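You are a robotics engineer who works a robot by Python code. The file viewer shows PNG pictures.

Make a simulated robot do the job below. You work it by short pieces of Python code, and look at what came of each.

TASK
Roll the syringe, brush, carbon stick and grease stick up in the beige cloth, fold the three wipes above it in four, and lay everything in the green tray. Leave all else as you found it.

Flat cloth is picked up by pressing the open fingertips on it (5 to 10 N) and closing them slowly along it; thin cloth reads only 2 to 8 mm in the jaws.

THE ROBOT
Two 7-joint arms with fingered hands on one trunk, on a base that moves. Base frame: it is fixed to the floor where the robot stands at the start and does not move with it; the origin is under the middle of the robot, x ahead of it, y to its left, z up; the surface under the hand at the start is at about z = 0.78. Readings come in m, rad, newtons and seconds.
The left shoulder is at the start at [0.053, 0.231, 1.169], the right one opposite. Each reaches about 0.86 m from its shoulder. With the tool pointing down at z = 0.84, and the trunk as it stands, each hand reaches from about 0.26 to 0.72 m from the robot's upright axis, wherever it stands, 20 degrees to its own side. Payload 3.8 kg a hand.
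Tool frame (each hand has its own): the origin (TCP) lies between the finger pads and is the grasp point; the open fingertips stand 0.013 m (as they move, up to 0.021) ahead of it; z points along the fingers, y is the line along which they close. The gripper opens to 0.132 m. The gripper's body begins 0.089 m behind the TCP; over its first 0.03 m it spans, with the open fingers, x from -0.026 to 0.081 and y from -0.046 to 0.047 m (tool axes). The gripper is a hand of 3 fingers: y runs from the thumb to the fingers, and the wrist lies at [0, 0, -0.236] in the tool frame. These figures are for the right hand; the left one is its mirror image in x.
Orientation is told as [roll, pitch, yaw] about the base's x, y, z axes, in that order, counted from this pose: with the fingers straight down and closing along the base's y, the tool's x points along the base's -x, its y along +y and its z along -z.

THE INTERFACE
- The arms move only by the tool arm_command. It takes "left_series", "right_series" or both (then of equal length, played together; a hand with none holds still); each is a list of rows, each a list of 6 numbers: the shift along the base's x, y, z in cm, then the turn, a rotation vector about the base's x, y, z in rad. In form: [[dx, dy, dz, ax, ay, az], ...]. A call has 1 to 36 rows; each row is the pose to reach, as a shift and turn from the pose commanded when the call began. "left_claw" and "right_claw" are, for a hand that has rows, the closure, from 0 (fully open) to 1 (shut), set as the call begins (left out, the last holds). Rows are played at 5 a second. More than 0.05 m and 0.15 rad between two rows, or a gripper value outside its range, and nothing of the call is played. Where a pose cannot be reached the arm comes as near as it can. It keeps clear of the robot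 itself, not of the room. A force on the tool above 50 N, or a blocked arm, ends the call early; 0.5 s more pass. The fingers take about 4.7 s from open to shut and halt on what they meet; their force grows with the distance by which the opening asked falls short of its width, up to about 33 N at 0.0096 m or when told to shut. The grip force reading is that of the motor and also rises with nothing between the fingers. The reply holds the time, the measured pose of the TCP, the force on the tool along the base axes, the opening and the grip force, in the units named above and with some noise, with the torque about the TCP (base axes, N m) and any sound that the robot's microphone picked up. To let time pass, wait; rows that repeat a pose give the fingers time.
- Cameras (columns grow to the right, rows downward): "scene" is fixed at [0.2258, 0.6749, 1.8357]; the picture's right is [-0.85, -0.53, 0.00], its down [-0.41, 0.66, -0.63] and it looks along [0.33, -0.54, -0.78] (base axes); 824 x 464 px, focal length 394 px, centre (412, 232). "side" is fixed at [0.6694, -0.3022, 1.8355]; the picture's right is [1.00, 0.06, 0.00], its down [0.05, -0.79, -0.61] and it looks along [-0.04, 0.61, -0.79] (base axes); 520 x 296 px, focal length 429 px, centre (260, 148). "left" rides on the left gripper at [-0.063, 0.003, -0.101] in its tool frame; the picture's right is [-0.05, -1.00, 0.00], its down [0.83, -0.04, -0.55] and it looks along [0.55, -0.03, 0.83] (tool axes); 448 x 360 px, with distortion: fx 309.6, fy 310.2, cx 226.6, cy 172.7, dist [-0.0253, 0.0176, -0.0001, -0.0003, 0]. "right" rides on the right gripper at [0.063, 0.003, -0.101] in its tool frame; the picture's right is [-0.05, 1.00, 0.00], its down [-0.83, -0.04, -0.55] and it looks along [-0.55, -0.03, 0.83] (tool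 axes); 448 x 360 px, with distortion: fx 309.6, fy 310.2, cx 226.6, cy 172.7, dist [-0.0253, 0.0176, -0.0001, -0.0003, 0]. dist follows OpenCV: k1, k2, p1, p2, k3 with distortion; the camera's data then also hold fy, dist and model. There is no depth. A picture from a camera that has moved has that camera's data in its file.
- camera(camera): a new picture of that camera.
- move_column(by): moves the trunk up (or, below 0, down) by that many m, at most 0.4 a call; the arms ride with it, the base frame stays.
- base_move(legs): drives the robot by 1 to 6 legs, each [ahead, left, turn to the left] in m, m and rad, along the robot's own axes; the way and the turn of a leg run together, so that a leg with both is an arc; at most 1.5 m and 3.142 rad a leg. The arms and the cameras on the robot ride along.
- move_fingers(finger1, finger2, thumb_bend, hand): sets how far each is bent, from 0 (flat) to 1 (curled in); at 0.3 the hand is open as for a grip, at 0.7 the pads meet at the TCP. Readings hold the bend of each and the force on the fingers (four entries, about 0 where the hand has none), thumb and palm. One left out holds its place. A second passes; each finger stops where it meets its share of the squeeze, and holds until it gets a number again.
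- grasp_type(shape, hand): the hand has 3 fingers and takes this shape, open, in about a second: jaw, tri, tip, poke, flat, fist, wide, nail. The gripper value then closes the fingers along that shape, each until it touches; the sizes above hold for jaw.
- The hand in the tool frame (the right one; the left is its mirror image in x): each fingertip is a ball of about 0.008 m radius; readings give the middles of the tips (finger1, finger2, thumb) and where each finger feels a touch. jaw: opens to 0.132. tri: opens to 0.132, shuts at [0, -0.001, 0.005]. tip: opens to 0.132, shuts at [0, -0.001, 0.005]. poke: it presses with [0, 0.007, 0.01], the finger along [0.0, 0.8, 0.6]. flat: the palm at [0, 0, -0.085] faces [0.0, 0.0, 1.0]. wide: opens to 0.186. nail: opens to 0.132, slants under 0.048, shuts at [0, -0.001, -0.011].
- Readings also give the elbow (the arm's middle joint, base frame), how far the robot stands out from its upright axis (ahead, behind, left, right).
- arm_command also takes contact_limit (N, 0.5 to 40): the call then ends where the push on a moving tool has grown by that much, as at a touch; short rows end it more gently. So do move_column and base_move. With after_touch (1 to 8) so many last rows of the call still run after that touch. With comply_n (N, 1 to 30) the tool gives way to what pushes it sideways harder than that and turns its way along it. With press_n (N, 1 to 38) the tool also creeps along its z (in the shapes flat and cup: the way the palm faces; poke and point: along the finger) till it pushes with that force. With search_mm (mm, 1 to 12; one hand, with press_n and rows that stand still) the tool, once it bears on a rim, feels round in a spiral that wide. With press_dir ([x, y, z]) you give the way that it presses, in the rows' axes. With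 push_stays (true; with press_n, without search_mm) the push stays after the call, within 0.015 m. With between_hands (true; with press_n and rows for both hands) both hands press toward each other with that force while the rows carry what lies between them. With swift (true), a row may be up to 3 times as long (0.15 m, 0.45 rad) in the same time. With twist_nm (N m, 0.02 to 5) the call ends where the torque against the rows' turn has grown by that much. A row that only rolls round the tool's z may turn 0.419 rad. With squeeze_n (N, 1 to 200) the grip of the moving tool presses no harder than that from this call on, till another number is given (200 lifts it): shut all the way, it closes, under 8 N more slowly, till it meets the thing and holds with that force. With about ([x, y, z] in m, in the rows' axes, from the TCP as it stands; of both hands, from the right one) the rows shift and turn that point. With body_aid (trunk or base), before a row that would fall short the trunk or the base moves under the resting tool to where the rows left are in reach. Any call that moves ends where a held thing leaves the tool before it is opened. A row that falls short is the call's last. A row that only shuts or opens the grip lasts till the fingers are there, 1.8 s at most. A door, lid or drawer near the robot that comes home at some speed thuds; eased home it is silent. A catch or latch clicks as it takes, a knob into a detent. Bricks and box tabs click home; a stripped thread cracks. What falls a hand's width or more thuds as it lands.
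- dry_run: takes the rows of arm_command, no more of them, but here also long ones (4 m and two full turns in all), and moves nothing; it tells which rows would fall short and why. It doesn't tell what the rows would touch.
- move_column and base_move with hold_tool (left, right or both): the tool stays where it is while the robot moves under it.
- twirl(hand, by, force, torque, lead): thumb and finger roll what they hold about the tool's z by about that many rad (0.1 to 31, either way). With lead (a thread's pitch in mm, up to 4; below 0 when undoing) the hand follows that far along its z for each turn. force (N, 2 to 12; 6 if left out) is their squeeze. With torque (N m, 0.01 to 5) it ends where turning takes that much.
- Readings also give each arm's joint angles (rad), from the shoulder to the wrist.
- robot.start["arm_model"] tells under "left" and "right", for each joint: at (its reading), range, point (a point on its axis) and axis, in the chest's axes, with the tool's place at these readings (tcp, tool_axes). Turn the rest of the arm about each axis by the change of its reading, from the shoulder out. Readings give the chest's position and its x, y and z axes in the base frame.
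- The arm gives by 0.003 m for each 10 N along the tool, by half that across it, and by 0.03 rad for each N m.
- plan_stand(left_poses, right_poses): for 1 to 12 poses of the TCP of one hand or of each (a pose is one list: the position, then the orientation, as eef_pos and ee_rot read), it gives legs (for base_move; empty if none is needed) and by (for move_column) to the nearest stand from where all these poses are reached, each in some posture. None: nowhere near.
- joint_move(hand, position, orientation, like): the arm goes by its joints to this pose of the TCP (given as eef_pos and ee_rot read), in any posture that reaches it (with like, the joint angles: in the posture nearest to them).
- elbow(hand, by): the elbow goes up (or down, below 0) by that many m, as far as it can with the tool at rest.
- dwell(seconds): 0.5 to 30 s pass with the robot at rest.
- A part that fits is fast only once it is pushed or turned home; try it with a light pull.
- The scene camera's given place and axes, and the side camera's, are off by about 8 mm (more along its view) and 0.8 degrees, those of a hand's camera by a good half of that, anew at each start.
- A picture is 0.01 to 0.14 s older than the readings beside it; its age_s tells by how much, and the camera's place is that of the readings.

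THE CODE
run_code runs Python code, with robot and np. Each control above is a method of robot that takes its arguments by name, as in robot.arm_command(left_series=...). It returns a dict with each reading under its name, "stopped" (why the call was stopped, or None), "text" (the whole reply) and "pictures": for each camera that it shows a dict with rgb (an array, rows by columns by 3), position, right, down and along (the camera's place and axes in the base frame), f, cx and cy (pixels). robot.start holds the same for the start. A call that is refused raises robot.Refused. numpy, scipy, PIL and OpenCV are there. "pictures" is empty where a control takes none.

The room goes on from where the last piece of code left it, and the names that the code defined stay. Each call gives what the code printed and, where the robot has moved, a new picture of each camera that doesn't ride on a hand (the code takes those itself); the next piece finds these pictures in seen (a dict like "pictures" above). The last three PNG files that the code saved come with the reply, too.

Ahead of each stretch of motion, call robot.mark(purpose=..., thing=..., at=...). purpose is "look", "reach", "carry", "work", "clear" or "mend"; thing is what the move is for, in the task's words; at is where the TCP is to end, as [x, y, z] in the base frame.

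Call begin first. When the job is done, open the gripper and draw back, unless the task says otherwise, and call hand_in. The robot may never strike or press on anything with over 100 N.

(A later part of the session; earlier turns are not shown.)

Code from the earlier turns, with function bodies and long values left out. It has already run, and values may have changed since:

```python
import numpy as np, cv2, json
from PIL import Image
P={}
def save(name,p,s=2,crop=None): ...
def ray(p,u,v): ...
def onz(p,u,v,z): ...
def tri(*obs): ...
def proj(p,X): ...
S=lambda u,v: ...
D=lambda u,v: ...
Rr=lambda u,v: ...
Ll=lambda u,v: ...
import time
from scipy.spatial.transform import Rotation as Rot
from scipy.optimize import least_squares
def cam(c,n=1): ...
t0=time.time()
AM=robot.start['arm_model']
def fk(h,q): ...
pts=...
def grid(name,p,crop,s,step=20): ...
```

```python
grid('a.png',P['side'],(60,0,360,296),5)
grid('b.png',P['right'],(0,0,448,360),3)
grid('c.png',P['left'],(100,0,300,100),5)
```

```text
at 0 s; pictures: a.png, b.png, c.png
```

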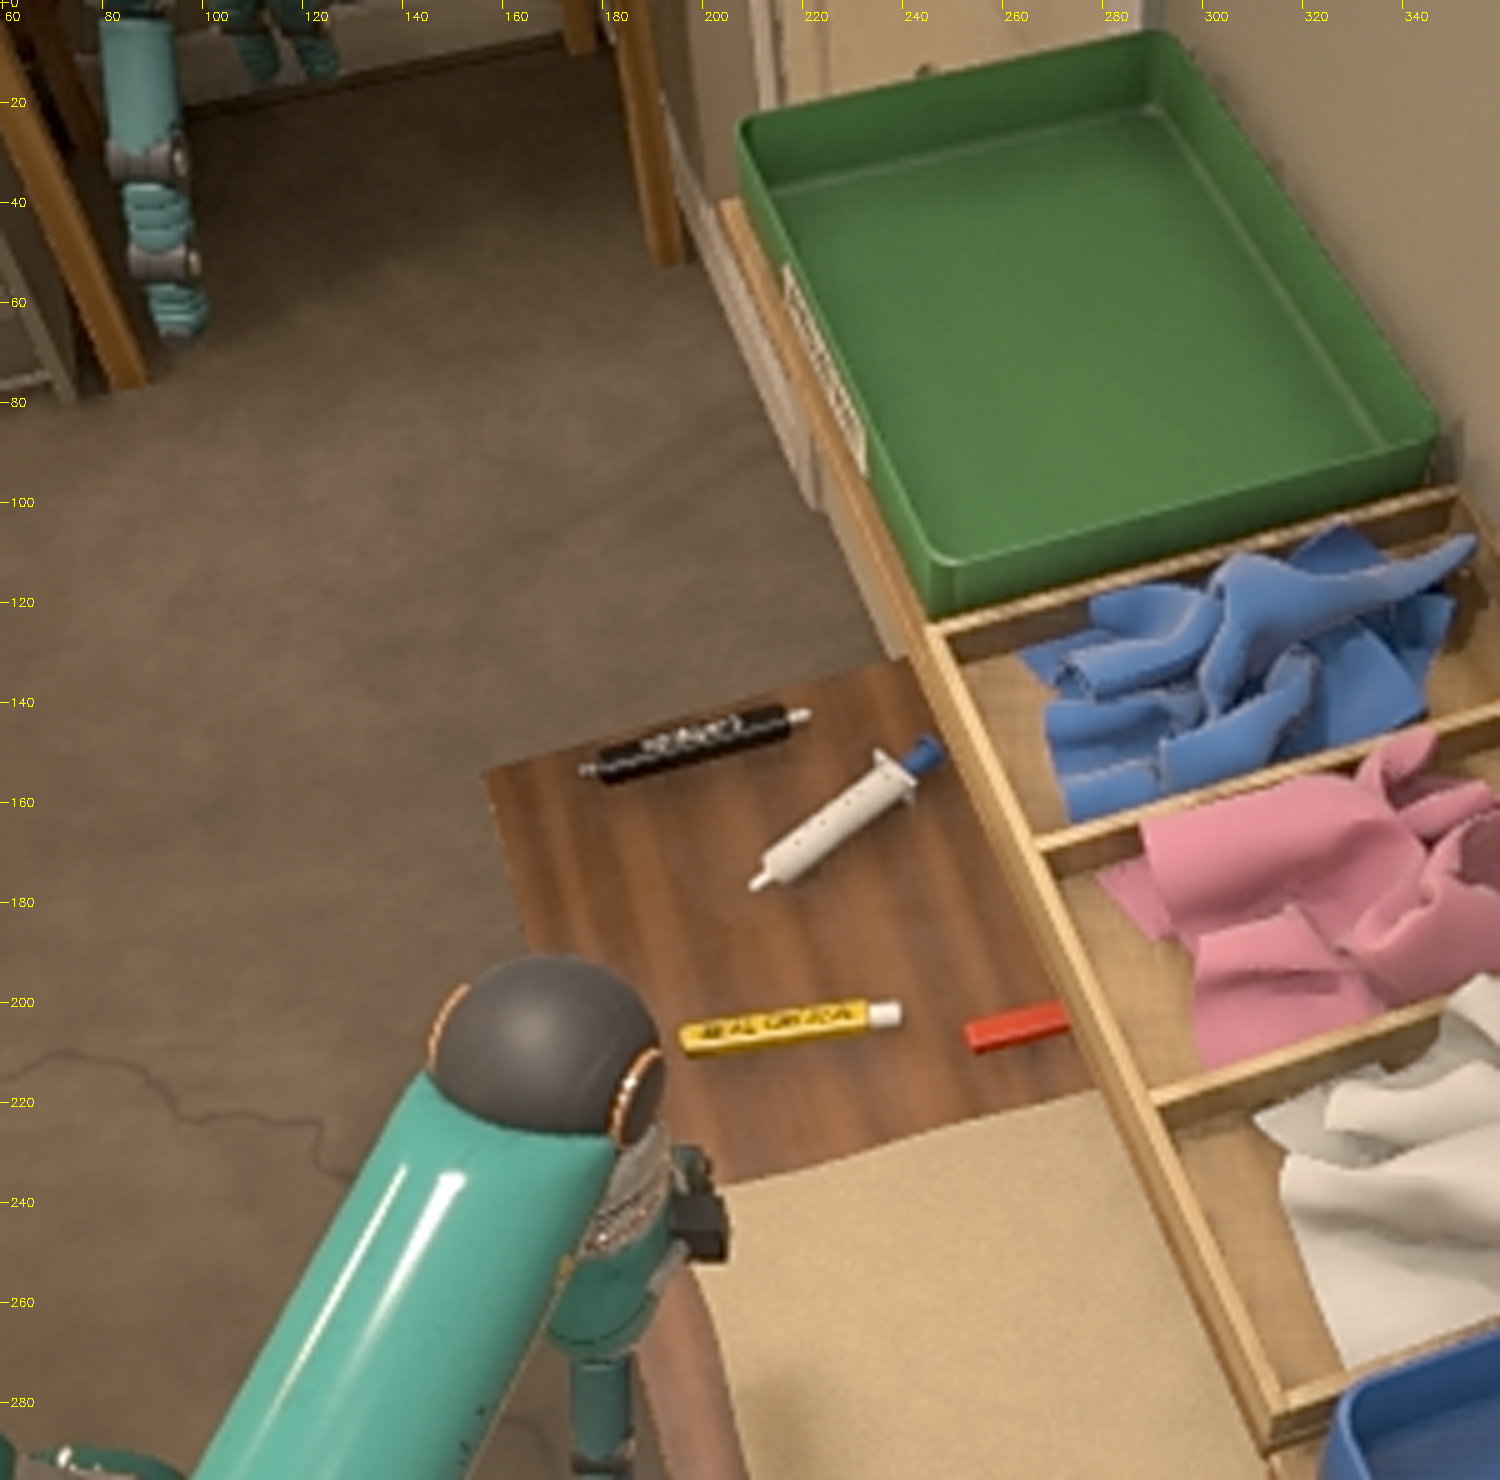

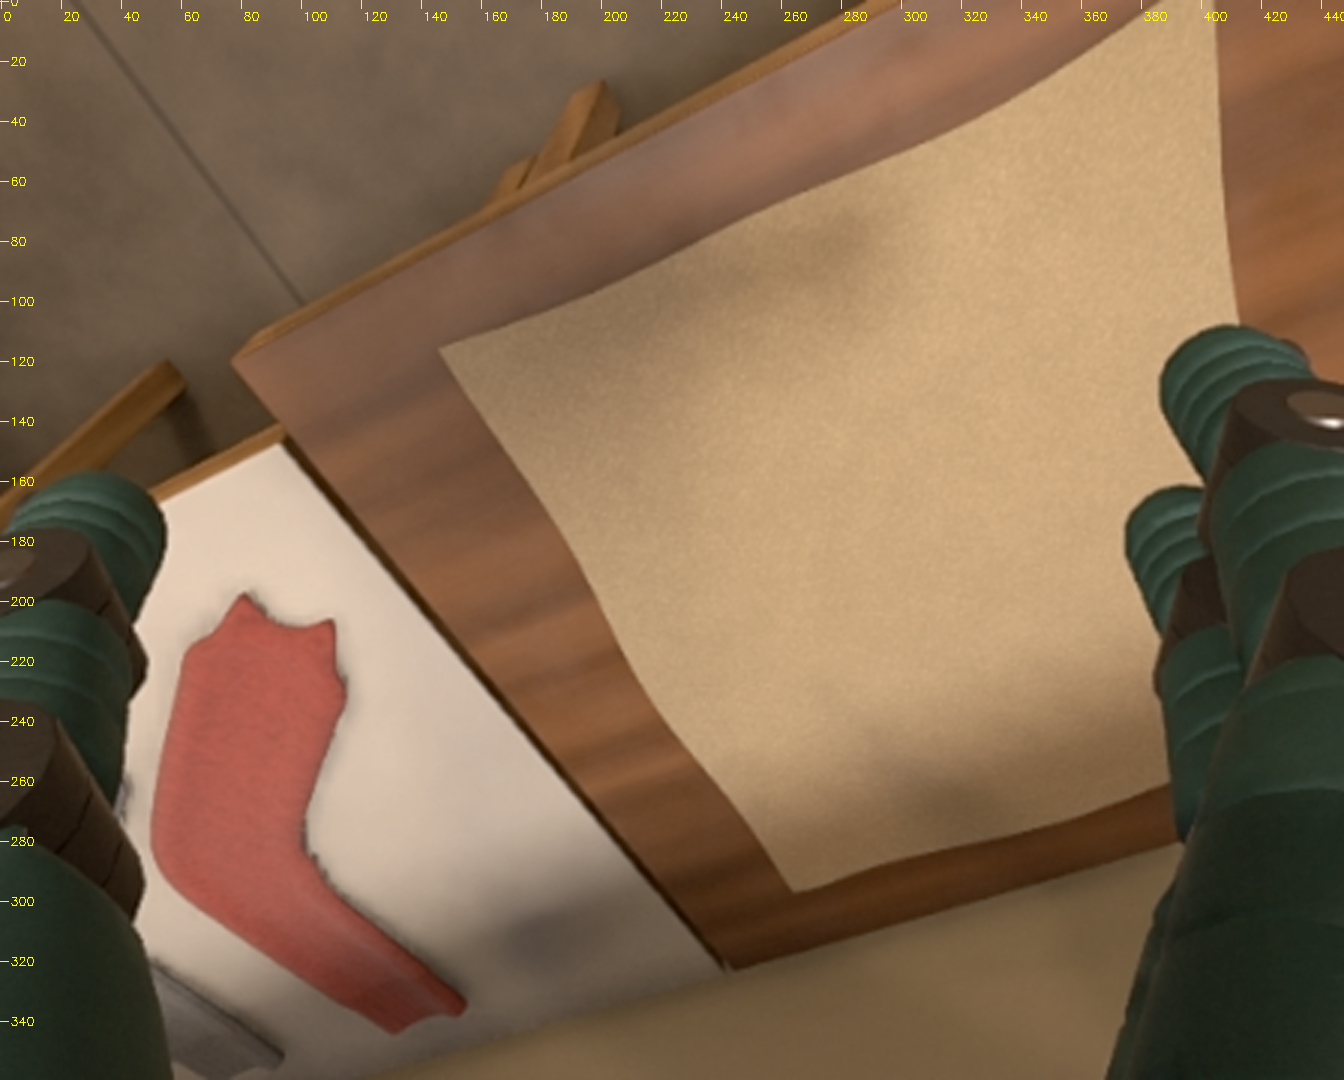

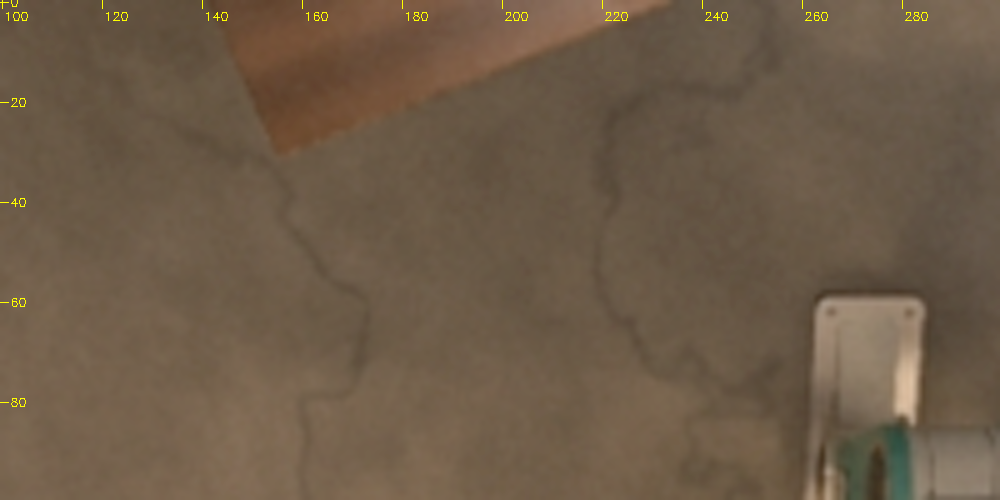

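```python
def px(crop,s): return lambda x,y:(crop[0]+(x+.5)/s-.5,crop[1]+(y+.5)/s-.5)
sA=px((180,200),5); dA=px((60,0),5); rA=px((0,0),3); lA=px((100,0),5); sC=px((250,95),8); dB=px((240,90),7); s3=px((160,0),3)
st=robot.start
R0=np.diag([-1.,1,-1])
def Rtool(rpy): return Rot.from_euler('xyz',rpy).as_matrix()@R0
def tool2base(r,h,x): return np.array(r[h+'_eef_pos'])+Rtool(r[h+'_ee_rot'])@np.array(x)
PRI={'scene':(0.008,0.014),'side':(0.008,0.014),'left':(0.004,0.008),'right':(0.004,0.008)}
def adj(p,d):
    # d: shift and turn in the camera's own axes
    M=np.stack([p['right'],p['down'],p['along']],1); U,_,Vt=np.linalg.svd(M); M=U@Vt
    q=dict(p); q['position']=p['position']+M@d[:3]; M2=M@Rot.from_rotvec(d[3:]).as_matrix()
    q['right'],q['down'],q['along']=M2.T; return q
free={'ca':[('scene',sA(1110,1075)),('side',dA(581,769))],
'cb':[('scene',sA(827,1015)),('side',dA(809,714))],
'st':[('scene',sA(1011,820)),('side',dA(751,887))],
'ga':[('scene',sA(1157,687)),('side',dA(682,1040))],
'gb':[('scene',sA(953,623)),('side',dA(901,1013))],
'ba':[('scene',sA(918,568)),('side',dA(968,1035))],
'shelfend':[('scene',sA(695,815)),('side',dA(720,202))],
'b0':[('scene',sC(900,978)),('side',dB(33,250))],
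'b1':[('scene',sC(980,700)),('side',dB(190,556))],
'b2':[('scene',sC(1060,457)),('side',dB(350,907))],
'b3':[('scene',sC(1135,248)),('side',dB(528,1333))],
'b1b':[('scene',sC(236,604)),('side',dB(960,327))],
'b2b':[('scene',sC(367,378)),('side',dB(1180,642))],
'bluetip':[('scene',sC(157,780)),('side',dB(806,122))],
'pinktip':[('scene',sC(368,458)),('side',dB(996,472))],
}
zpri={'ca':.788,'cb':.788,'st':.791,'ga':.787,'gb':.787,'ba':.786}
known=[('side',dA(178,322),tool2base(st,'left',st['left_fingertips'][2])),
('side',dA(262,66),tool2base(st,'left',st['left_fingertips'][1])),('side',dA(320,61),tool2base(st,'left',st['left_fingertips'][0])),
('scene',sA(1208,435),tool2base(st,'left',st['left_fingertips'][0])),('scene',sA(1276,474),tool2base(st,'left',st['left_fingertips'][1])),
('side',dA(547,1064),tool2base(st,'right',[0,0,-.236])),('scene',s3(940,378),tool2base(st,'left',[0,0,-.236]))]
for c,uv,X in known: print(c,uv,proj(P[c],X))
names=list(free); cams=['scene','side','left','right']
def unpack(x):
    C={c:adj(P[c],x[6*i:6*i+6]) for i,c in enumerate(cams)}
    return C,x[24:30],x[30:].reshape(-1,3)
def res(x):
    C,T,X=unpack(x);th,u0,u1,v0,v1,z=T;r=[]
    W=lambda u,v:np.array([u*np.cos(th)-v*np.sin(th),u*np.sin(th)+v*np.cos(th),z])
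    for c,uv,Y in [('scene',sA(1207,1160),W(u0,v1)),('scene',sA(381,1003),W(u1,v1)),('side',dA(483,773),W(u0,v1)),('left',lA(279,156),W(u0,v1)),('right',rA(231,360),W(u0,v0)),('right',rA(733,970),W(u1,v0))]:
        r+=list((proj(C[c],Y)[0]-uv)/0.6)
    def onl(c,uv,ax,val):
        Y=onz(C[c],*uv,z);w=[Y[0]*np.cos(th)+Y[1]*np.sin(th),-Y[0]*np.sin(th)+Y[1]*np.cos(th)];r.append((w[ax]-val)/0.002)
    onl('right',rA(900,0),0,u0);onl('right',rA(1180,841),0,u1);onl('left',lA(675,0),0,u0);onl('side',dA(637,1290),0,u0);onl('side',dA(905,657),1,v1);onl('scene',sA(1303,520),0,u0);onl('scene',sA(1250,130),1,v0)
    r.append((z-.78)/0.003)
    for i,n in enumerate(names):
        for c,uv in free[n]: r+=list((proj(C[c],X[i])[0]-uv)/0.7)
        if n in zpri: r.append((X[i,2]-zpri[n]-(z-.78))/0.003)
    zz=[X[names.index(n),2] for n in ['b0','b1','b2','b3','b1b','b2b']]; r+=list((np.array(zz)-np.mean(zz))/0.002)
    for c,uv,Y in known: r+=list((proj(C[c],Y)[0]-uv)/3.5)
    for i,c in enumerate(cams): r+=list(x[6*i:6*i+3]/PRI[c][0])+list(x[6*i+3:6*i+6]/PRI[c][1])
    return np.array(r)
x0=np.r_[np.zeros(24),[.41,.474,.913,-.353,.305,.78],np.concatenate([tri(*[(P[c],*uv) for c,uv in free[n]])[0] for n in names])]
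sol=least_squares(res,x0,loss='soft_l1');print(sol.cost,np.round(sol.fun,1))
C,T,X=unpack(sol.x);print(sol.x[:24].reshape(4,6),T)
CAL={c:sol.x[6*i:6*i+6] for i,c in enumerate(cams)}
TH=T[0];RT=Rot.from_euler('z',TH).as_matrix()
for n,Y in zip(names,X):print(n,Y,RT.T@Y)
```

```text
side (95.2, 64.0) [[101.6856  61.4442]]
side (112.0, 12.8) [[117.145   10.8304]]
side (123.6, 11.8) [[129.2997  11.3182]]
scene (421.2, 286.6) [[426.5082 288.4318]]
scene (434.8, 294.4) [[440.7947 296.0356]]
side (169.0, 212.4) [[173.0398 212.3731]]
scene (473.0, 125.66666666666667) [[477.5167 129.6035]]
9.583961861986202 [ 0.6 -0.5 -0.1  0.1  0.5 -0.5  0.1  0.1 -0.  -0.1 -0.  -0.2 -0.5 -0.1 -0.5  3.1 -0.4 -1.1  0.1  0.6 -0.5  0.2 -0.4  0.6  0.4  0.3  0.1  0.4 -0.1  0.1  0.1
 -0.1  0.1 -0.2 -0.3 -0.1  0.5  0.2  0.5  0.9  0.6 -0.1  0.4 -0.4 -0.2 -0.1  0.4  0.1  0.4  0.6 -0.2 -0.  -0.2  0.1  0.2  0.4  0.2  0.2 -0.2 -0.2 -0.2 -0.
 -0.2  0.  -0.1  0.1  0.4  0.1  0.2 -0.1  0.3  0.1  0.2 -0.2 -0.3 -0.5 -0.3  0.  -0.3 -0.1 -0.2  0.2  0.2  0.1  0.1 -0.1  0.6 -0.3  0.1  0.  -0.1 -0.3  0.4
 -0.5 -0.1 -0.4  0.1  0.1  0.2 -0.3  0.4 -0.3 -0.   0.1  0.1  0.4  1.   0.2 -0.2 -0.3 -0.3 -1.   0.2  0.  -0.2 -0.   0.6  0.5  0.1 -0.4 -0.1  0.5  0.2 -0.1
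  0.1 -0.5  0.3  1.2 -0.1  0.6]
[[ 0.0079  0.0019 -0.0012 -0.0043 -0.0041 -0.0138]
 [ 0.0017  0.0002 -0.0019 -0.      0.0082  0.0063]
 [ 0.0002 -0.0014 -0.0006  0.0043  0.0014 -0.0009]
 [ 0.0002 -0.002   0.0014  0.0093 -0.0008  0.0047]] [ 0.4015  0.4728  0.9006 -0.3442  0.3075  0.7819]
ca [0.376  0.4646 0.7912] [0.5276 0.2807 0.7912]
cb [0.511  0.5174 0.7901] [0.6725 0.2765 0.7901]
st [0.4906 0.3861 0.7921] [0.6025 0.1636 0.7921]
ga [0.4654 0.2813 0.7916] [0.5383 0.077  0.7916]
gb [0.5853 0.3092 0.7882] [0.6596 0.0558 0.7882]
ba [0.6233 0.2944 0.7898] [0.6888 0.0274 0.7898]
shelfend [0.4881 0.5453 1.1597] [0.6624 0.3112 1.1597]
b0 [0.6122 0.2529 1.1853] [ 0.6624 -0.0065  1.1853]
b1 [0.6609 0.1509 1.1835] [ 0.6674 -0.1194  1.1835]
b2 [0.7045 0.0488 1.1842] [ 0.6675 -0.2304  1.1842]
b3 [ 0.7454 -0.0546  1.1841] [ 0.6648 -0.3416  1.1841]
b1b [0.8736 0.2408 1.184 ] [ 0.8982 -0.1198  1.184 ]
b2b [0.9183 0.1379 1.1834] [ 0.8991 -0.2319  1.1834]
bluetip [0.8347 0.3109 1.1898] [ 0.8898 -0.04    1.1898]
pinktip [0.873  0.1795 1.1982] [ 0.8738 -0.1759  1.1982]
at 0 s; pictures: none, as the robot has not moved
```

```python
ZT=0.782
def T2B(p): return RT@np.array(p,float)
def B2T(p): return RT.T@np.array(p,float)
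def Rz(a): return Rot.from_euler('z',a,degrees=True).as_matrix()
def Ry(a): return Rot.from_euler('y',a,degrees=True).as_matrix()
def Rx(a): return Rot.from_euler('x',a,degrees=True).as_matrix()
def ori(yaw=0,back=0,side=0):
    # table frame. back>0: wrist leans toward the robot; side>0: wrist leans to the left (+v)
    return Rx(-side)@Ry(-back)@Rz(yaw)@R0
def chest_of(r):
    return B2T(r['chest position']),RT.T@np.array(r['chest axes']).T
print(st['chest axes'],st['chest position'])
def chest_at(u,v,z=1.1395,pitch=18.17,hd=0): return np.array([u,v,0])+Rz(hd)@np.array([0.02,0,z]),Rz(hd)@Ry(pitch)
def fkT(h,q,ch):
    p,R,pts,ax=fk(h,q);c,M=ch
    return c+M@p,M@R,c+pts@M.T,ax@M.T
def lim(h): return np.array(AM[h]['range'])
def ik(h,p,R,ch,q0,w=0.01,it=60):
    q=np.array(q0,float);L=lim(h)
    for k in range(it):
        pp,RR,pts,ax=fkT(h,q,ch)
        e=np.r_[p-pp,0.3*Rot.from_matrix(R@RR.T).as_rotvec()]
        if np.linalg.norm(e)<2e-4:break
        J=np.vstack([np.cross(ax,pp-pts).T,0.3*ax.T])
        act=np.ones(7)
        for _ in range(2):
            Ja=J*act;dq=Ja.T@np.linalg.solve(Ja@Ja.T+1e-4*np.eye(6),e)
            act=act*~(((q>=L[:,1]-0.021)&(dq>0))|((q<=L[:,0]+0.021)&(dq<0)))
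        dq*=min(1,0.3/np.abs(dq).max());q=np.clip(q+dq,L[:,0]+.02,L[:,1]-.02)
    return q,np.linalg.norm(e)
BOX={'shelf':([.66,-2,1.135],[.92,.315,1.186]),'tray':([.668,0,1.16],[.90,.312,1.217]),'btray':([.668,-.66,1.16],[.90,-.35,1.217]),'wall':([.902,-3,0],[2,3,3]),'table':([.473,-1.2,.70],[.92,.308,ZT])}
def dbox(X,b):
    lo,hi=np.array(b[0]),np.array(b[1]);return np.linalg.norm(np.maximum(np.maximum(lo-X,X-hi),0),axis=1)
def spheres(h,q,ch):
    p,R,pts,ax=fkT(h,q,ch);s=1 if h=='right' else -1
    X=[];r=[]
    for a,b,ra,rb,n in [(pts[1],pts[3],.06,.06,6),(pts[3],pts[5],.06,.045,9),(pts[5],p+R@[0,0,-.11],.045,.048,5)]:
        for t in np.linspace(0,1,n):X.append(a+(b-a)*t);r.append(ra+(rb-ra)*t)
    X.append(p+R@[s*.068,0,-.11]);r.append(.025)
    return np.array(X),np.array(r)
def clear(h,q,ch):
    X,r=spheres(h,q,ch);d={k:float((dbox(X,b)-r).min()) for k,b in BOX.items()};k=min(d,key=d.get);return round(d[k],3),k
def sols(h,p,R,ch,n=25,seed=0):
    rg=np.random.default_rng(seed);L=lim(h);out=[]
    for i in range(n):
        q0=np.array([rg.uniform(0,2),rg.uniform(0,1.3),rg.uniform(-1.4,.4),rg.uniform(.6,2),rg.uniform(-.5,1.8),rg.uniform(-1.9,-.5),rg.uniform(-2.5,2.5)])
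        q,e=ik(h,np.array(p),R,ch,q0)
        if e<1e-3: out.append(q)
    return sorted(out,key=lambda q:fkT(h,q,ch)[2][3][2])
def show(h,p,R,ch,k=3):
    o=sols(h,p,R,ch);print(h,p,len(o))
    for q in [o[int(i)] for i in np.linspace(0,len(o)-1,k)] if o else []:
        print('   ',np.round(q,2),'elbow',np.round(fkT(h,q,ch)[2][3],2),clear(h,q,ch))
ch=chest_at(.17,-.10)
show('left',[.60,.28,.79],ori(180),ch)
show('left',[.76,.02,.79],ori(180),ch)
show('left',[.76,.02,.79],ori(180,20),ch)
show('left',[.62,-.155,.80],ori(90),ch)
show('left',[.62,-.155,.80],ori(270),ch)
show('right',[.525,-.26,.79],ori(90),ch)
show('right',[.84,-.26,.79],ori(0,25),ch)
show('right',[.84,-.26,.79],ori(90,0),ch)
show('right',[.62,-.155,.80],ori(90,-45),ch)
show('right',[.71,-.32,1.17],ori(0,0),ch)
show('right',[.71,-.32,1.17],ori(0,25),ch)
show('left',[.83,.15,1.19],ori(90,0),ch)
```

```text
[[0.9502, 0.0, -0.3118], [0.0, 1.0, 0.0], [0.3118, 0.0, 0.9502]] [0.0178, -0.0002, 1.1395]
left [0.6, 0.28, 0.79] 23
    [ 0.55  0.82  0.01  1.86  0.89 -1.99 -1.19] elbow [0.33 0.36 0.92] (0.07, 'table')
    [ 0.61  1.17 -0.32  1.87  1.19 -1.66 -0.99] elbow [0.34 0.42 1.01] (0.07, 'table')
    [ 1.39  1.54 -1.47  1.9   1.53 -1.09 -0.87] elbow [0.38 0.43 1.17] (0.07, 'table')
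left [0.76, 0.02, 0.79] 23
    [ 1.18  0.05  0.07  1.14  0.07 -1.96 -1.31] elbow [0.48 0.09 0.94] (0.064, 'shelf')
    [ 1.34  0.51 -0.76  1.15  0.99 -1.69 -0.85] elbow [0.52 0.2  1.01] (0.064, 'shelf')
    [ 2.1   0.51 -2.39  1.15 -0.69  0.83  2.16] elbow [0.55 0.14 1.21] (-0.035, 'shelf')
left [0.76, 0.02, 0.79] 23
    [ 0.93  0.01 -0.02  1.55 -0.05 -1.79 -1.31] elbow [0.42 0.1  0.88] (0.051, 'table')
    [ 1.13  0.58 -0.71  1.57  0.67 -1.58 -0.68] elbow [0.48 0.24 0.96] (0.063, 'table')
    [ 2.24  0.52 -2.52  1.56  1.68 -0.39 -0.13] elbow [0.54 0.13 1.25] (-0.005, 'shelf')
left [0.62, -0.155, 0.8] 15
    [ 1.21  0.13 -0.71  1.48  0.73 -1.97 -2.  ] elbow [0.48 0.09 0.94] (0.061, 'shelf')
    [ 1.38  0.28 -0.98  1.49  1.03 -1.77 -1.83] elbow [0.52 0.12 0.99] (0.061, 'shelf')
    [ 1.69  0.42 -1.41  1.5   1.41 -1.41 -1.7 ] elbow [0.55 0.13 1.09] (0.05, 'shelf')
left [0.62, -0.155, 0.8] 17
    [ 1.19  0.11 -0.69  1.48  0.69 -1.98  1.12] elbow [0.48 0.09 0.94] (0.061, 'shelf')
    [ 1.42  0.31 -1.03  1.49  1.09 -1.72  1.34] elbow [0.53 0.13 1.  ] (0.061, 'shelf')
    [ 2.47  0.04 -2.55  1.47 -0.22  0.55 -2.34] elbow [ 0.49 -0.03  1.27] (0.034, 'shelf')
right [0.525, -0.26, 0.79] 16
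    [ 0.8   0.73 -0.62  2.22  0.96 -1.99 -1.94] elbow [ 0.4  -0.51  0.92] (0.07, 'table')
    [ 0.92  0.86 -0.78  2.23  1.07 -1.83 -1.84] elbow [ 0.42 -0.53  0.96] (0.07, 'table')
    [ 1.3   1.07 -1.25  2.24  1.23 -1.46 -1.68] elbow [ 0.47 -0.55  1.07] (0.07, 'table')
right [0.84, -0.26, 0.79] 23
    [ 1.06  0.1   0.07  1.27  0.01 -1.55 -1.37] elbow [ 0.46 -0.32  0.91] (0.054, 'table')
    [ 1.2   0.57 -0.67  1.28  0.66 -1.37 -0.86] elbow [ 0.5  -0.43  0.98] (0.054, 'table')
    [ 2.1   0.58 -2.45  1.28  1.81 -0.42 -0.46] elbow [ 0.55 -0.36  1.21] (-0.023, 'shelf')
right [0.84, -0.26, 0.79] 16
    [ 1.58  0.24 -0.13  0.31  0.39 -1.53 -2.95] elbow [ 0.55 -0.3   1.07] (0.014, 'wall')
    [ 1.62  0.32 -0.77  0.31  1.02 -1.46 -2.88] elbow [ 0.55 -0.31  1.07] (0.014, 'wall')
    [ 1.79  0.35 -2.06  0.31  2.3  -1.26 -2.89] elbow [ 0.55 -0.31  1.1 ] (0.008, 'shelf')
code6:30: RuntimeWarning: divide by zero encountered in scalar divide
  dq*=min(1,0.3/np.abs(dq).max());q=np.clip(q+dq,L[:,0]+.02,L[:,1]-.02)
right [0.62, -0.155, 0.8] 16
    [ 1.54  0.28 -1.15  0.62  1.75 -1.99 -2.45] elbow [ 0.54 -0.3   1.04] (0.048, 'table')
    [ 1.55  0.28 -1.16  0.62  1.75 -1.99 -2.45] elbow [ 0.54 -0.3   1.04] (0.048, 'table')
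    [ 1.81  0.27 -2.1   0.62  2.63 -1.74 -2.64] elbow [ 0.55 -0.28  1.1 ] (0.03, 'shelf')
right [0.71, -0.32, 1.17] 22
    [ 2.13  1.06 -1.18  1.25  1.83 -1.99 -0.82] elbow [ 0.49 -0.48  1.28] (0.022, 'btray')
    [ 2.13  1.06 -1.18  1.25  1.83 -1.99 -0.82] elbow [ 0.49 -0.48  1.28] (0.022, 'btray')
    [ 2.62  1.03 -2.09  1.25  2.32 -1.62 -1.02] elbow [ 0.45 -0.46  1.37] (0.022, 'btray')
right [0.71, -0.32, 1.17] 23
    [ 2.2  -0.32  1.28  1.77 -1.39 -1.98 -2.45] elbow [ 0.48 -0.13  1.2 ] (0.013, 'btray')
    [ 1.78  1.13 -0.64  1.75  1.43 -1.95 -0.62] elbow [ 0.49 -0.53  1.21] (0.013, 'btray')
    [ 2.41  1.34 -1.58  1.77  1.77 -1.46 -0.63] elbow [ 0.42 -0.54  1.32] (0.013, 'btray')
left [0.83, 0.15, 1.19] 0
at 0 s; pictures: none, as the robot has not moved
```

```python
from scipy.spatial.transform import Slerp
from scipy.interpolate import PchipInterpolator
LAST=[robot.start]; LOG=[]
def keep(r):
    if 'left_eef_pos' in r: LAST[0]=r
    return r
def pose(h,r=None):
    r=r or LAST[0]; return B2T(r[h+'_eef_pos']),RT.T@Rtool(r[h+'_ee_rot'])
def rpy(R): return list(Rot.from_matrix(RT@R@R0).as_euler('xyz'))
def rep(r=None,hs=('left','right'),full=False):
    r=r or LAST[0]
    print('t',r['t'],'stopped',r['stopped'], r.get('sound',''))
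    for h in hs:
        p,R=pose(h,r);print(' ',h,np.round(p,4),'z',np.round(R[:,2],2),'y',np.round(R[:,1],2),'F',np.round(B2T(r[h+'_force']),1),'w',r[h+'_grip_width'],'gf',r[h+'_grasp_force'],'ff',r[h+'_finger forces'],'\n     q',np.round(r[h+'_joint angles'],2),'elb',np.round(B2T(r[h+'_elbow']),2),clear(h,np.array(r[h+'_joint angles']),chest_of(r)))
    ex=[l for l in r['text'].split('\n') if not l.startswith(('left_','right_','t:','trunk travel','robot x','stands out','chest '))]
    if ex: print('  >>',' | '.join(ex))
def path(h,wps,n=None,v=0.2,w=0.6,start=None,hold=0):
    p0,Rr0=start or pose(h)
    ps=[p0];Rs=[Rr0]
    for p,R in wps: ps.append(np.array(p,float) if p is not None else ps[-1]);Rs.append(R if R is not None else Rs[-1])
    ps=np.array(ps);RR=Rot.from_matrix(Rs)
    d=[max(np.linalg.norm(ps[i+1]-ps[i])/v,(RR[i+1]*RR[i].inv()).magnitude()/w,1e-3) for i in range(len(wps))]
    s=np.r_[0,np.cumsum(d)]
    if n is None: n=max(2,int(np.ceil(s[-1]*5/0.85))+1)
    tt=np.arange(1,n+1)/n;a=min(0.5,max(0.15,1.5/n));vm=1/(1-a)
    f=np.where(tt<a,vm*tt**2/(2*a),np.where(tt>1-a,1-vm*(1-tt)**2/(2*a),vm*(tt-a/2)))
    ss=np.clip(f*s[-1],0,s[-1])
    pp=PchipInterpolator(s,ps)(ss);rr=Slerp(s,RR)(ss).as_matrix()
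    out=list(zip(pp,rr));return out+[out[-1]]*hold
def rows(h,tr):
    p0,Rr0=pose(h)
    return [list(map(float,np.r_[T2B(p-p0)*100,T2B(Rot.from_matrix(R@Rr0.T).as_rotvec())])) for p,R in tr]
def simq(h,tr,q=None,ch=None):
    ch=ch or chest_of(LAST[0]);q=np.array(LAST[0][h+'_joint angles']) if q is None else q;worst=(9,'');em=0
    for p,R in tr:
        q,e=ik(h,p,R,ch,q);em=max(em,e);worst=min(worst,clear(h,q,ch))
    return np.round(q,2),np.round(fkT(h,q,ch)[2][3],2),worst,round(em,4)
def mk(L,Rt,n,v,w,hold):
    tr={}
    if n is None: n=max(len(path(h,x,None,v,w)) for h,x in (('left',L),('right',Rt)) if x)
    for h,x in (('left',L),('right',Rt)):
        if x: tr[h]=path(h,x,n,v,w,hold=hold)
    return tr
def play(tr,lc=None,rc=None,dry=False,quiet=False,**kw):
    a={h+'_series':rows(h,t) for h,t in tr.items()}
    if dry:
        for h,t in tr.items(): print(h,len(t),'rows; sim',simq(h,t))
        print(robot.dry_run(**a)['text']);return
    if lc is not None:a['left_claw']=float(lc)
    if rc is not None:a['right_claw']=float(rc)
    r=keep(robot.arm_command(**a,**kw))
    if not quiet or r['stopped']: rep(r,tuple(tr))
    return r
def go(L=None,R=None,n=None,v=0.19,w=0.58,hold=0,**kw): return play(mk(L,R,n,v,w,hold),**kw)
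def mark(purpose,thing,at): robot.mark(purpose=purpose,thing=thing,at=[float(x) for x in T2B(at)])
def claw(w): return float(np.clip(1-w/0.132,0,1))
def shot(c,n=2):
    p=cam(c,n);p['raw']={k:p[k] for k in ('position','right','down','along')};p=adj(p,CAL[c])
    for k in ('position','right','down','along'): p[k]=B2T(p[k])
    p['cam']=c;LOG.append(p);return p
chF=chest_at(.17,-.10)
ch0=chest_of(st)
qL=np.array(st['left_joint angles'])
for q in sols('left',[.53,.22,.92],ori(180),chF):
    print(np.round(q,2),np.round(fkT('left',q,chF)[2][3],2))
qT,e=ik('left',np.array([.53,.22,.92]),ori(180),chF,[1.1,1.3,-.9,1.9,1.4,-1.7,-.9]);print(qT,e)
for t in np.linspace(0,1,11):
    q=qL+(qT-qL)*t;p,R,pts,_=fkT('left',q,ch0);print(np.round(p,2),np.round(R[:,2],2),np.round(pts[3],2),np.round(pts[5],2),clear('left',q,ch0))
show('right',[.56,-.42,.87],ori(90,0,-25),chF)
```

```text
[ 0.69  1.22 -0.08  2.26  1.48 -1.99 -0.62] [0.35 0.42 1.04]
[ 0.69  1.22 -0.08  2.26  1.49 -1.99 -0.62] [0.35 0.43 1.04]
[ 0.69  1.23 -0.09  2.26  1.49 -1.98 -0.62] [0.35 0.43 1.04]
[ 0.69  1.24 -0.09  2.26  1.49 -1.97 -0.62] [0.35 0.43 1.04]
[ 0.69  1.25 -0.1   2.26  1.5  -1.96 -0.62] [0.35 0.43 1.04]
[ 0.7   1.28 -0.12  2.26  1.51 -1.93 -0.62] [0.34 0.43 1.05]
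[ 0.7   1.29 -0.13  2.26  1.51 -1.92 -0.62] [0.34 0.43 1.06]
[ 0.71  1.32 -0.15  2.26  1.53 -1.88 -0.61] [0.34 0.43 1.07]
[ 0.71  1.34 -0.17  2.27  1.53 -1.87 -0.61] [0.34 0.44 1.07]
[ 0.76  1.45 -0.27  2.27  1.58 -1.74 -0.61] [0.34 0.44 1.1 ]
[ 0.8   1.5  -0.34  2.27  1.6  -1.69 -0.61] [0.34 0.44 1.12]
[ 0.87  1.57 -0.45  2.28  1.63 -1.6  -0.62] [0.33 0.45 1.14]
[ 1.02  1.65 -0.65  2.28  1.66 -1.51 -0.62] [0.33 0.44 1.17]
[ 1.03  1.65 -0.66  2.28  1.66 -1.51 -0.62] [0.33 0.44 1.17]
[ 1.03  1.65 -0.66  2.28  1.66 -1.5  -0.62] [0.33 0.44 1.17]
[ 1.11  1.68 -0.76  2.29  1.67 -1.47 -0.62] [0.33 0.44 1.18]
[ 1.26  1.71 -0.94  2.29  1.68 -1.42 -0.63] [0.33 0.44 1.2 ]
[ 1.47  1.73 -1.19  2.3   1.69 -1.37 -0.64] [0.33 0.44 1.21]
[ 1.67  1.74 -1.41  2.31  1.69 -1.33 -0.64] [0.33 0.43 1.23]
[-0.33  2.27  0.46  2.19 -1.21  1.01  2.37] [0.33 0.39 1.31]
[ 1.0158  1.6457 -0.6436  2.2835  1.6611 -1.5103 -0.6214] 7.713013140807823e-05
[0.46 0.17 1.34] [ 0.01 -0.   -1.  ] [0.24 0.02 1.43] [0.46 0.17 1.57] (0.249, 'tray')
[0.53 0.22 1.31] [ 0.25 -0.2  -0.95] [0.31 0.05 1.41] [0.47 0.27 1.53] (0.211, 'tray')
[0.58 0.31 1.32] [ 0.57 -0.14 -0.81] [0.37 0.09 1.37] [0.45 0.34 1.51] (0.193, 'tray')
[0.59 0.4  1.36] [ 0.81  0.11 -0.58] [0.41 0.13 1.34] [0.4  0.38 1.5 ] (0.222, 'tray')
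[0.57 0.46 1.44] [ 0.89  0.37 -0.25] [0.44 0.17 1.29] [0.36 0.37 1.5 ] (0.178, 'tray')
[0.55 0.43 1.53] [0.9  0.43 0.11] [0.46 0.22 1.25] [0.34 0.32 1.51] (0.153, 'shelf')
[0.57 0.31 1.57] [0.92 0.23 0.32] [0.46 0.27 1.21] [0.35 0.26 1.49] (0.144, 'shelf')
[0.61 0.17 1.49] [ 0.98 -0.09  0.2 ] [0.45 0.32 1.19] [0.38 0.19 1.45] (0.155, 'shelf')
[0.64 0.08 1.31] [ 0.93 -0.27 -0.25] [0.42 0.37 1.17] [0.42 0.14 1.37] (0.128, 'tray')
[0.59 0.08 1.08] [ 0.6  -0.21 -0.77] [0.39 0.41 1.16] [0.45 0.13 1.27] (0.084, 'shelf')
[0.45 0.15 0.92] [ 0.  0. -1.] [0.36 0.44 1.17] [0.45 0.15 1.16] (0.16, 'shelf')
right [0.56, -0.42, 0.87] 18
    [ 0.48  0.85  0.26  1.99  1.42 -1.99 -2.6 ] elbow [ 0.31 -0.58  0.93] (0.067, 'shelf')
    [ 0.42  1.35 -0.07  1.99  1.73 -1.45 -2.6 ] elbow [ 0.29 -0.65  1.06] (0.067, 'shelf')
    [-0.5   2.37  0.2   1.92  2.77 -0.66  2.98] elbow [ 0.36 -0.57  1.3 ] (0.067, 'shelf')
at 0 s; pictures: none, as the robot has not moved
```

```python
def jpath(h,qa,qb,ch):
    ps=[];cl=(9,'')
    for t in np.linspace(0,1,15):
        q=qa+(qb-qa)*t;p,R,pts,_=fkT(h,q,ch);ps.append(p);cl=min(cl,clear(h,q,ch))
        tips=np.array([p+R@[0,s*.075,0] for s in(-1,1)]);cl=min(cl,(round(min(dbox(tips,b).min() for b in BOX.values())-.015,3),'tips'))
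    ps=np.array(ps);a,b=ps[0],ps[-1];t=np.clip((ps-a)@(b-a)/((b-a)@(b-a)),0,1)
    return np.linalg.norm(ps-a-np.outer(t,b-a),axis=1).max().round(3),cl
import warnings;warnings.filterwarnings('ignore')
out=[]
for u in (.46,.52,.58):
  for v in (.22,.32):
    for z in (.93,1.0):
      for b in (0,20,35):
        o=sols('left',[u,v,z],ori(180,b),chF,n=10)
        for q in o:
            d,cl=jpath('left',qL,q,ch0);out.append((d,cl,u,v,z,b,np.round(q,2)))
out.sort(key=lambda x:x[0])
for o in out[:12]:print(o)
go(L=[([.44,.22,1.15],ori(-90,30)),([.42,.25,.95],ori(180,20))],dry=True)
```

```text
(np.float64(0.034), (np.float64(0.07), 'tips'), 0.58, 0.22, 1.0, 0, array([ 1.91, -0.29,  1.43,  2.08, -1.63, -1.98, -2.97]))
(np.float64(0.034), (np.float64(0.07), 'tips'), 0.58, 0.22, 1.0, 0, array([ 1.92, -0.29,  1.43,  2.08, -1.63, -1.98, -2.97]))
(np.float64(0.034), (np.float64(0.07), 'tips'), 0.58, 0.22, 1.0, 0, array([ 1.92, -0.29,  1.44,  2.08, -1.64, -1.97, -2.97]))
(np.float64(0.036), (np.float64(0.123), 'tips'), 0.46, 0.22, 1.0, 0, array([ 1.89, -0.31,  1.34,  2.49, -1.84, -1.98,  2.89]))
(np.float64(0.045), (np.float64(0.07), 'tips'), 0.52, 0.32, 1.0, 0, array([ 1.83,  0.01,  1.43,  2.14, -1.66, -1.98,  2.94]))
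(np.float64(0.049), (np.float64(0.097), 'tips'), 0.46, 0.32, 1.0, 0, array([ 1.81,  0.05,  1.4 ,  2.32, -1.75, -1.99,  2.7 ]))
(np.float64(0.05), (np.float64(0.055), 'tips'), 0.58, 0.22, 0.93, 0, array([ 1.7 , -0.35,  1.39,  2.12, -1.42, -1.98, -2.91]))
(np.float64(0.05), (np.float64(0.055), 'tips'), 0.58, 0.22, 0.93, 0, array([ 1.7 , -0.35,  1.39,  2.12, -1.42, -1.98, -2.91]))
(np.float64(0.05), (np.float64(0.055), 'tips'), 0.58, 0.22, 0.93, 0, array([ 1.71, -0.35,  1.41,  2.12, -1.43, -1.97, -2.91]))
(np.float64(0.055), (np.float64(0.075), 'tips'), 0.52, 0.22, 1.0, 0, array([ 2.65, -0.15,  2.21,  2.29, -1.95, -1.27, -2.97]))
(np.float64(0.055), (np.float64(0.038), 'tips'), 0.58, 0.32, 1.0, 20, array([ 1.97, -0.01,  1.6 ,  2.22, -1.36, -1.86,  2.98]))
(np.float64(0.057), (np.float64(0.069), 'tips'), 0.52, 0.32, 1.0, 20, array([ 1.91,  0.05,  1.54,  2.39, -1.43, -1.97,  2.76]))
left 30 rows; sim (array([ 2.95,  0.41,  2.46,  2.49, -1.78, -0.48, -2.98]), array([0.29, 0.09, 1.44]), (0.198, 'shelf'), np.float64(0.0489))
left hand would fall short: row 16, 17, 18, 19, 20, 21, 22, 23, 24, 25, 26, 27, 28, 29, 30 (row 16: joint 1, 4 at its end (1 is at the shoulder); short by 0.009 m and 0.052 rad; the last pose is in reach with the trunk moved by -0.15 m; with body_aid the robot looks for a place from which the rows are in reach)
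left fingertips at the last pose, as now bent (base frame): [[0.309, 0.322, 0.941], [0.33, 0.331, 0.95], [0.261, 0.464, 0.946]]
at 0 s; pictures: scene, side
```

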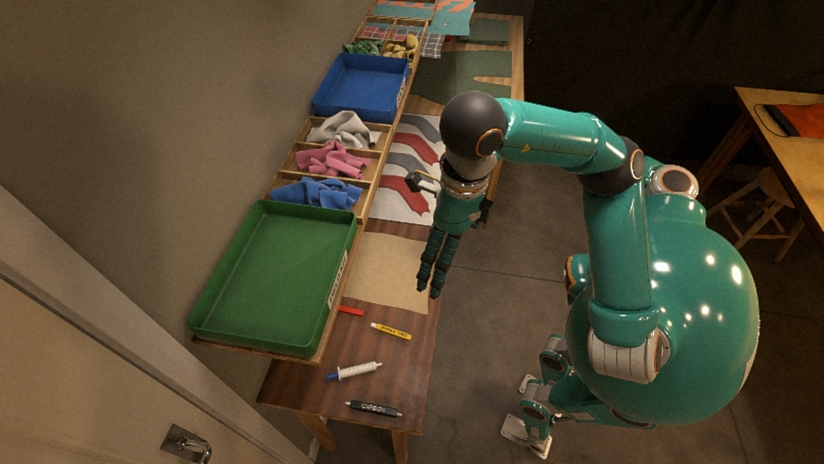

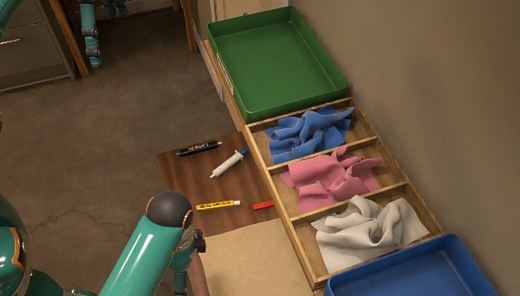

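```python
o2=[o for o in out if o[6][2]<0.3 and o[6][4]>0]
for o in o2[:12]:print(o)
print()
out3=[]
for u in (.46,.52,.58):
  for v in (.15,.32):
    for z in (1.0,1.1,1.2):
      for b in (30,60):
        o=sols('left',[u,v,z],ori(180,b),chF,n=8)
        for q in o:
            if q[2]<0.3 and q[4]>-0.2:
                d,cl=jpath('left',qL,q,ch0);out3.append((d,cl,u,v,z,b,np.round(q,2)))
out3.sort(key=lambda x:x[0])
for o in out3[:15]:print(o)
```

```text
(np.float64(0.272), (np.float64(-0.014), 'tips'), 0.58, 0.22, 0.93, 0, array([ 0.87,  1.21, -0.23,  2.09,  1.46, -1.98, -0.69]))
(np.float64(0.274), (np.float64(-0.015), 'tips'), 0.58, 0.22, 0.93, 0, array([ 0.87,  1.22, -0.24,  2.09,  1.47, -1.96, -0.69]))
(np.float64(0.274), (np.float64(-0.015), 'tips'), 0.58, 0.22, 0.93, 0, array([ 0.87,  1.23, -0.24,  2.09,  1.47, -1.96, -0.69]))
(np.float64(0.276), (np.float64(0.013), 'tips'), 0.58, 0.22, 1.0, 0, array([ 1.08,  1.34, -0.3 ,  2.05,  1.66, -1.99, -0.65]))
(np.float64(0.276), (np.float64(0.013), 'tips'), 0.58, 0.22, 1.0, 0, array([ 1.08,  1.34, -0.3 ,  2.05,  1.66, -1.99, -0.65]))
(np.float64(0.276), (np.float64(0.013), 'tips'), 0.58, 0.22, 1.0, 0, array([ 1.08,  1.35, -0.3 ,  2.05,  1.66, -1.99, -0.65]))
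(np.float64(0.277), (np.float64(-0.011), 'tips'), 0.58, 0.22, 0.93, 0, array([ 0.89,  1.25, -0.27,  2.09,  1.48, -1.93, -0.69]))
(np.float64(0.277), (np.float64(0.012), 'tips'), 0.58, 0.22, 1.0, 0, array([ 1.08,  1.35, -0.31,  2.05,  1.67, -1.98, -0.65]))
(np.float64(0.286), (np.float64(0.009), 'tips'), 0.52, 0.22, 0.93, 0, array([ 0.68,  1.25, -0.05,  2.3 ,  1.53, -1.99, -0.59]))
(np.float64(0.286), (np.float64(-0.004), 'tips'), 0.58, 0.22, 0.93, 20, array([ 0.59,  1.03,  0.1 ,  2.37,  1.12, -1.97, -0.76]))
(np.float64(0.286), (np.float64(-0.004), 'tips'), 0.58, 0.22, 0.93, 20, array([ 0.59,  1.04,  0.09,  2.37,  1.12, -1.97, -0.76]))
(np.float64(0.29), (np.float64(0.05), 'tips'), 0.52, 0.22, 1.0, 0, array([ 0.88,  1.41, -0.08,  2.25,  1.77, -1.99, -0.54]))

(np.float64(0.278), (np.float64(0.098), 'tips'), 0.58, 0.15, 1.1, 30, array([ 1.32,  1.3 , -0.19,  2.4 ,  1.55, -1.99, -0.32]))
(np.float64(0.28), (np.float64(0.098), 'tips'), 0.58, 0.15, 1.1, 30, array([ 1.32,  1.31, -0.2 ,  2.4 ,  1.55, -1.98, -0.32]))
(np.float64(0.28), (np.float64(0.098), 'tips'), 0.58, 0.15, 1.1, 30, array([ 1.32,  1.31, -0.2 ,  2.4 ,  1.55, -1.98, -0.32]))
(np.float64(0.318), (np.float64(0.139), 'tips'), 0.58, 0.15, 1.2, 30, array([ 1.76,  1.42, -0.43,  2.17,  1.75, -1.99, -0.37]))
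(np.float64(0.318), (np.float64(0.14), 'tips'), 0.58, 0.15, 1.2, 30, array([ 1.76,  1.42, -0.43,  2.17,  1.75, -1.99, -0.37]))
(np.float64(0.318), (np.float64(0.14), 'tips'), 0.58, 0.15, 1.2, 30, array([ 1.76,  1.42, -0.43,  2.17,  1.75, -1.99, -0.37]))
(np.float64(0.336), (np.float64(0.134), 'tips'), 0.52, 0.15, 1.2, 30, array([ 1.79,  1.51, -0.35,  2.31,  1.95, -1.99, -0.24]))
(np.float64(0.336), (np.float64(0.135), 'tips'), 0.52, 0.15, 1.2, 30, array([ 1.79,  1.51, -0.35,  2.31,  1.95, -1.99, -0.24]))
(np.float64(0.338), (np.float64(0.135), 'tips'), 0.52, 0.15, 1.2, 30, array([ 1.8 ,  1.51, -0.36,  2.31,  1.95, -1.98, -0.24]))
(np.float64(0.356), (np.float64(0.131), 'tips'), 0.46, 0.15, 1.2, 30, array([ 1.86,  1.58, -0.26,  2.42,  2.17, -1.99, -0.11]))
(np.float64(0.36), (np.float64(0.132), 'tips'), 0.46, 0.15, 1.2, 30, array([ 1.87,  1.59, -0.28,  2.42,  2.17, -1.98, -0.12]))
(np.float64(0.364), (np.float64(0.133), 'tips'), 0.46, 0.15, 1.2, 30, array([ 1.88,  1.6 , -0.29,  2.42,  2.17, -1.97, -0.12]))
(np.float64(0.39), (np.float64(0.14), 'tips'), 0.46, 0.15, 1.2, 30, array([ 1.97,  1.67, -0.41,  2.43,  2.17, -1.9 , -0.17]))
(np.float64(0.396), (np.float64(0.143), 'tips'), 0.58, 0.15, 1.2, 30, array([ 2.04,  1.58, -0.83,  2.19,  1.82, -1.78, -0.42]))
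(np.float64(0.439), (np.float64(0.077), 'tips'), 0.58, 0.32, 1.2, 30, array([ 1.44,  2.13, -0.56,  1.97,  1.98, -1.47, -1.1 ]))
at 0 s; pictures: none, as the robot has not moved
```

```python
qT,e=ik('left',np.array([.54,.27,.92]),ori(180,0),chF,[.8,1.45,-.4,2.2,1.5,-1.7,-.7]);print(qT,e)
def plen(h,qa,qb,ch):
    ps=np.array([fkT(h,qa+(qb-qa)*t,ch)[0] for t in np.linspace(0,1,10)]);return np.linalg.norm(np.diff(ps,axis=0),axis=1).sum()
rg=np.random.default_rng(1);L=lim('left');best=None;qm=(qL+qT)/2
def cost(qm):
    d1,c1=jpath('left',qL,qm,ch0);d2,c2=jpath('left',qm,qT,ch0)
    body=0
    for qa,qb in((qL,qm),(qm,qT)):
        for t in np.linspace(0,1,6):
            X,r=spheres('left',qa+(qb-qa)*t,ch0);dd=np.linalg.norm(X[4:]-(ch0[0]+[0,0,.02]),axis=1)-r[4:]-.21;body+=np.maximum(.04-dd,0).sum()
    return plen('left',qL,qm,ch0)+plen('left',qm,qT,ch0)+20*max(0,d1-.14)+20*max(0,d2-.14)+20*max(0,.10-c1[0])+20*max(0,.10-c2[0])+10*body+.08*(np.abs(qm-qL).sum()+np.abs(qT-qm).sum()),(d1,c1,d2,c2,body)
best=cost(qm)
for i in range(260):
    q=np.clip(qm+rg.normal(0,.2,7)*(rg.random(7)<.5),L[:,0]+.1,L[:,1]-.1);c=cost(q)
    if c[0]<best[0]:best=c;qm=q
print(qm,best)
for qa,qb in((qL,qm),(qm,qT)):
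  for t in np.linspace(0,1,6):
    q=qa+(qb-qa)*t;p,R,pts,_=fkT('left',q,ch0);print(np.round(p,2),np.round(R[:,2],2),np.round(pts[3],2),np.round(pts[5],2),clear('left',q,ch0))
```

```text
[ 0.633   1.6302 -0.2438  2.1646  1.6418 -1.5785 -0.8081] 1.285595267742761e-06
[ 1.8475  0.4786  0.5151  1.7789 -0.366  -1.9071 -0.6986] (np.float64(4.325314549075388), (np.float64(0.097), (np.float64(0.102), 'tips'), np.float64(0.11), (np.float64(-0.015), 'tips'), np.float64(0.007342830405582583)))
[0.46 0.17 1.34] [ 0.01 -0.   -1.  ] [0.24 0.02 1.43] [0.46 0.17 1.57] (0.249, 'tray')
[0.53 0.19 1.31] [ 0.23 -0.15 -0.96] [0.3  0.03 1.39] [0.47 0.22 1.54] (0.214, 'tray')
[0.59 0.23 1.32] [ 0.51 -0.13 -0.85] [0.36 0.04 1.35] [0.47 0.26 1.52] (0.19, 'tray')
[0.63 0.26 1.35] [ 0.76 -0.   -0.65] [0.4  0.05 1.3 ] [0.45 0.26 1.51] (0.192, 'tray')
[0.66 0.25 1.4 ] [ 0.91  0.08 -0.41] [0.44 0.07 1.24] [0.45 0.23 1.5 ] (0.169, 'shelf')
[0.68 0.17 1.42] [ 0.98 -0.   -0.21] [0.46 0.1  1.18] [0.45 0.17 1.47] (0.141, 'shelf')
[0.68 0.17 1.42] [ 0.98 -0.   -0.21] [0.46 0.1  1.18] [0.45 0.17 1.47] (0.141, 'shelf')
[0.7  0.17 1.4 ] [ 0.99 -0.05 -0.13] [0.47 0.19 1.13] [0.46 0.18 1.43] (0.127, 'shelf')
[0.7  0.14 1.32] [ 0.96 -0.17 -0.23] [0.46 0.28 1.1 ] [0.47 0.18 1.38] (0.092, 'tray')
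[0.68 0.12 1.19] [ 0.82 -0.23 -0.52] [0.42 0.36 1.09] [0.49 0.17 1.31] (0.036, 'tray')
[0.61 0.14 1.04] [ 0.5  -0.16 -0.85] [0.38 0.42 1.11] [0.49 0.17 1.24] (0.057, 'shelf')
[0.48 0.2  0.92] [ 0. -0. -1.] [0.34 0.46 1.15] [0.48 0.2  1.16] (0.131, 'shelf')
at 0 s; pictures: none, as the robot has not moved
```

```python
qT,e=ik('left',np.array([.52,.30,.94]),ori(180,0),chF,[.8,1.45,-.4,2.2,1.5,-1.7,-.7]);print(qT,e)
res_=[]
for s in range(3):
    rg=np.random.default_rng(s);qm=(qL+qT)/2+np.array([[0,.5,0,0,0,0,0],[0,0,-.7,.3,0,0,0],[-.4,.4,.4,0,.8,0,0]][s]);best=cost(qm)
    for i in range(250):
        q=np.clip(qm+rg.normal(0,.25,7)*(rg.random(7)<.4),L[:,0]+.1,L[:,1]-.1);c=cost(q)
        if c[0]<best[0]:best=c;qm=q
    print(qm,best);res_.append((best[0],qm))
qm=min(res_,key=lambda x:x[0])[1]
for qa,qb in((qL,qm),(qm,qT)):
  for t in np.linspace(0,1,6):
    q=qa+(qb-qa)*t;p,R,pts,_=fkT('left',q,ch0);print(np.round(p,2),np.round(R[:,2],2),np.round(pts[3],2),np.round(pts[5],2),clear('left',q,ch0))
```

```text
[ 0.3962  2.0786 -0.2313  2.1631  1.9165 -1.1805 -1.0066] 2.9039338231001876e-05
[ 1.7208  1.6562  0.1827  0.9799  1.8575 -1.9071 -0.1185] (np.float64(3.726016097225157), (np.float64(0.134), (np.float64(0.123), 'tips'), np.float64(0.112), (np.float64(0.033), 'tips'), np.float64(0.007342830405582583)))
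[ 1.6219  0.9604  0.1814  1.5516  0.0141 -1.9071 -0.9749] (np.float64(4.50015797713726), (np.float64(0.127), (np.float64(0.107), 'tips'), np.float64(0.083), (np.float64(-0.015), 'tips'), np.float64(0.007342830405582583)))
[ 1.6947  1.3441  0.4389  1.4089  1.2219 -1.9071 -0.8588] (np.float64(4.264990286577836), (np.float64(0.135), (np.float64(0.1), 'tips'), np.float64(0.1), (np.float64(0.004), 'tips'), np.float64(0.007342830405582583)))
[0.46 0.17 1.34] [ 0.01 -0.   -1.  ] [0.24 0.02 1.43] [0.46 0.17 1.57] (0.249, 'tray')
[0.6  0.22 1.36] [ 0.5  -0.38 -0.78] [0.34 0.09 1.4 ] [0.49 0.31 1.55] (0.213, 'tray')
[0.67 0.32 1.44] [ 0.84 -0.39 -0.37] [0.4  0.18 1.36] [0.47 0.41 1.53] (0.237, 'tray')
[0.66 0.37 1.51] [ 0.9  -0.44 -0.09] [0.42 0.27 1.31] [0.45 0.47 1.53] (0.199, 'tray')
[0.62 0.34 1.51] [ 0.75 -0.65 -0.1 ] [0.4  0.36 1.27] [0.44 0.49 1.53] (0.211, 'shelf')
[0.55 0.31 1.46] [ 0.45 -0.85 -0.27] [0.35 0.42 1.25] [0.45 0.51 1.52] (0.273, 'shelf')
[0.55 0.31 1.46] [ 0.45 -0.85 -0.27] [0.35 0.42 1.25] [0.45 0.51 1.52] (0.273, 'shelf')
[0.59 0.28 1.4 ] [ 0.55 -0.68 -0.48] [0.34 0.44 1.24] [0.46 0.44 1.52] (0.231, 'tray')
[0.61 0.25 1.31] [ 0.55 -0.49 -0.68] [0.32 0.45 1.24] [0.49 0.36 1.47] (0.157, 'tray')
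[0.61 0.22 1.19] [ 0.45 -0.3  -0.84] [0.3  0.46 1.25] [0.51 0.29 1.39] (0.076, 'tray')
[0.57 0.22 1.06] [ 0.26 -0.14 -0.96] [0.3  0.45 1.26] [0.51 0.25 1.29] (0.069, 'shelf')
[0.48 0.23 0.94] [ 0.  0. -1.] [0.29 0.45 1.28] [0.48 0.23 1.18] (0.138, 'shelf')
at 0 s; pictures: none, as the robot has not moved
```

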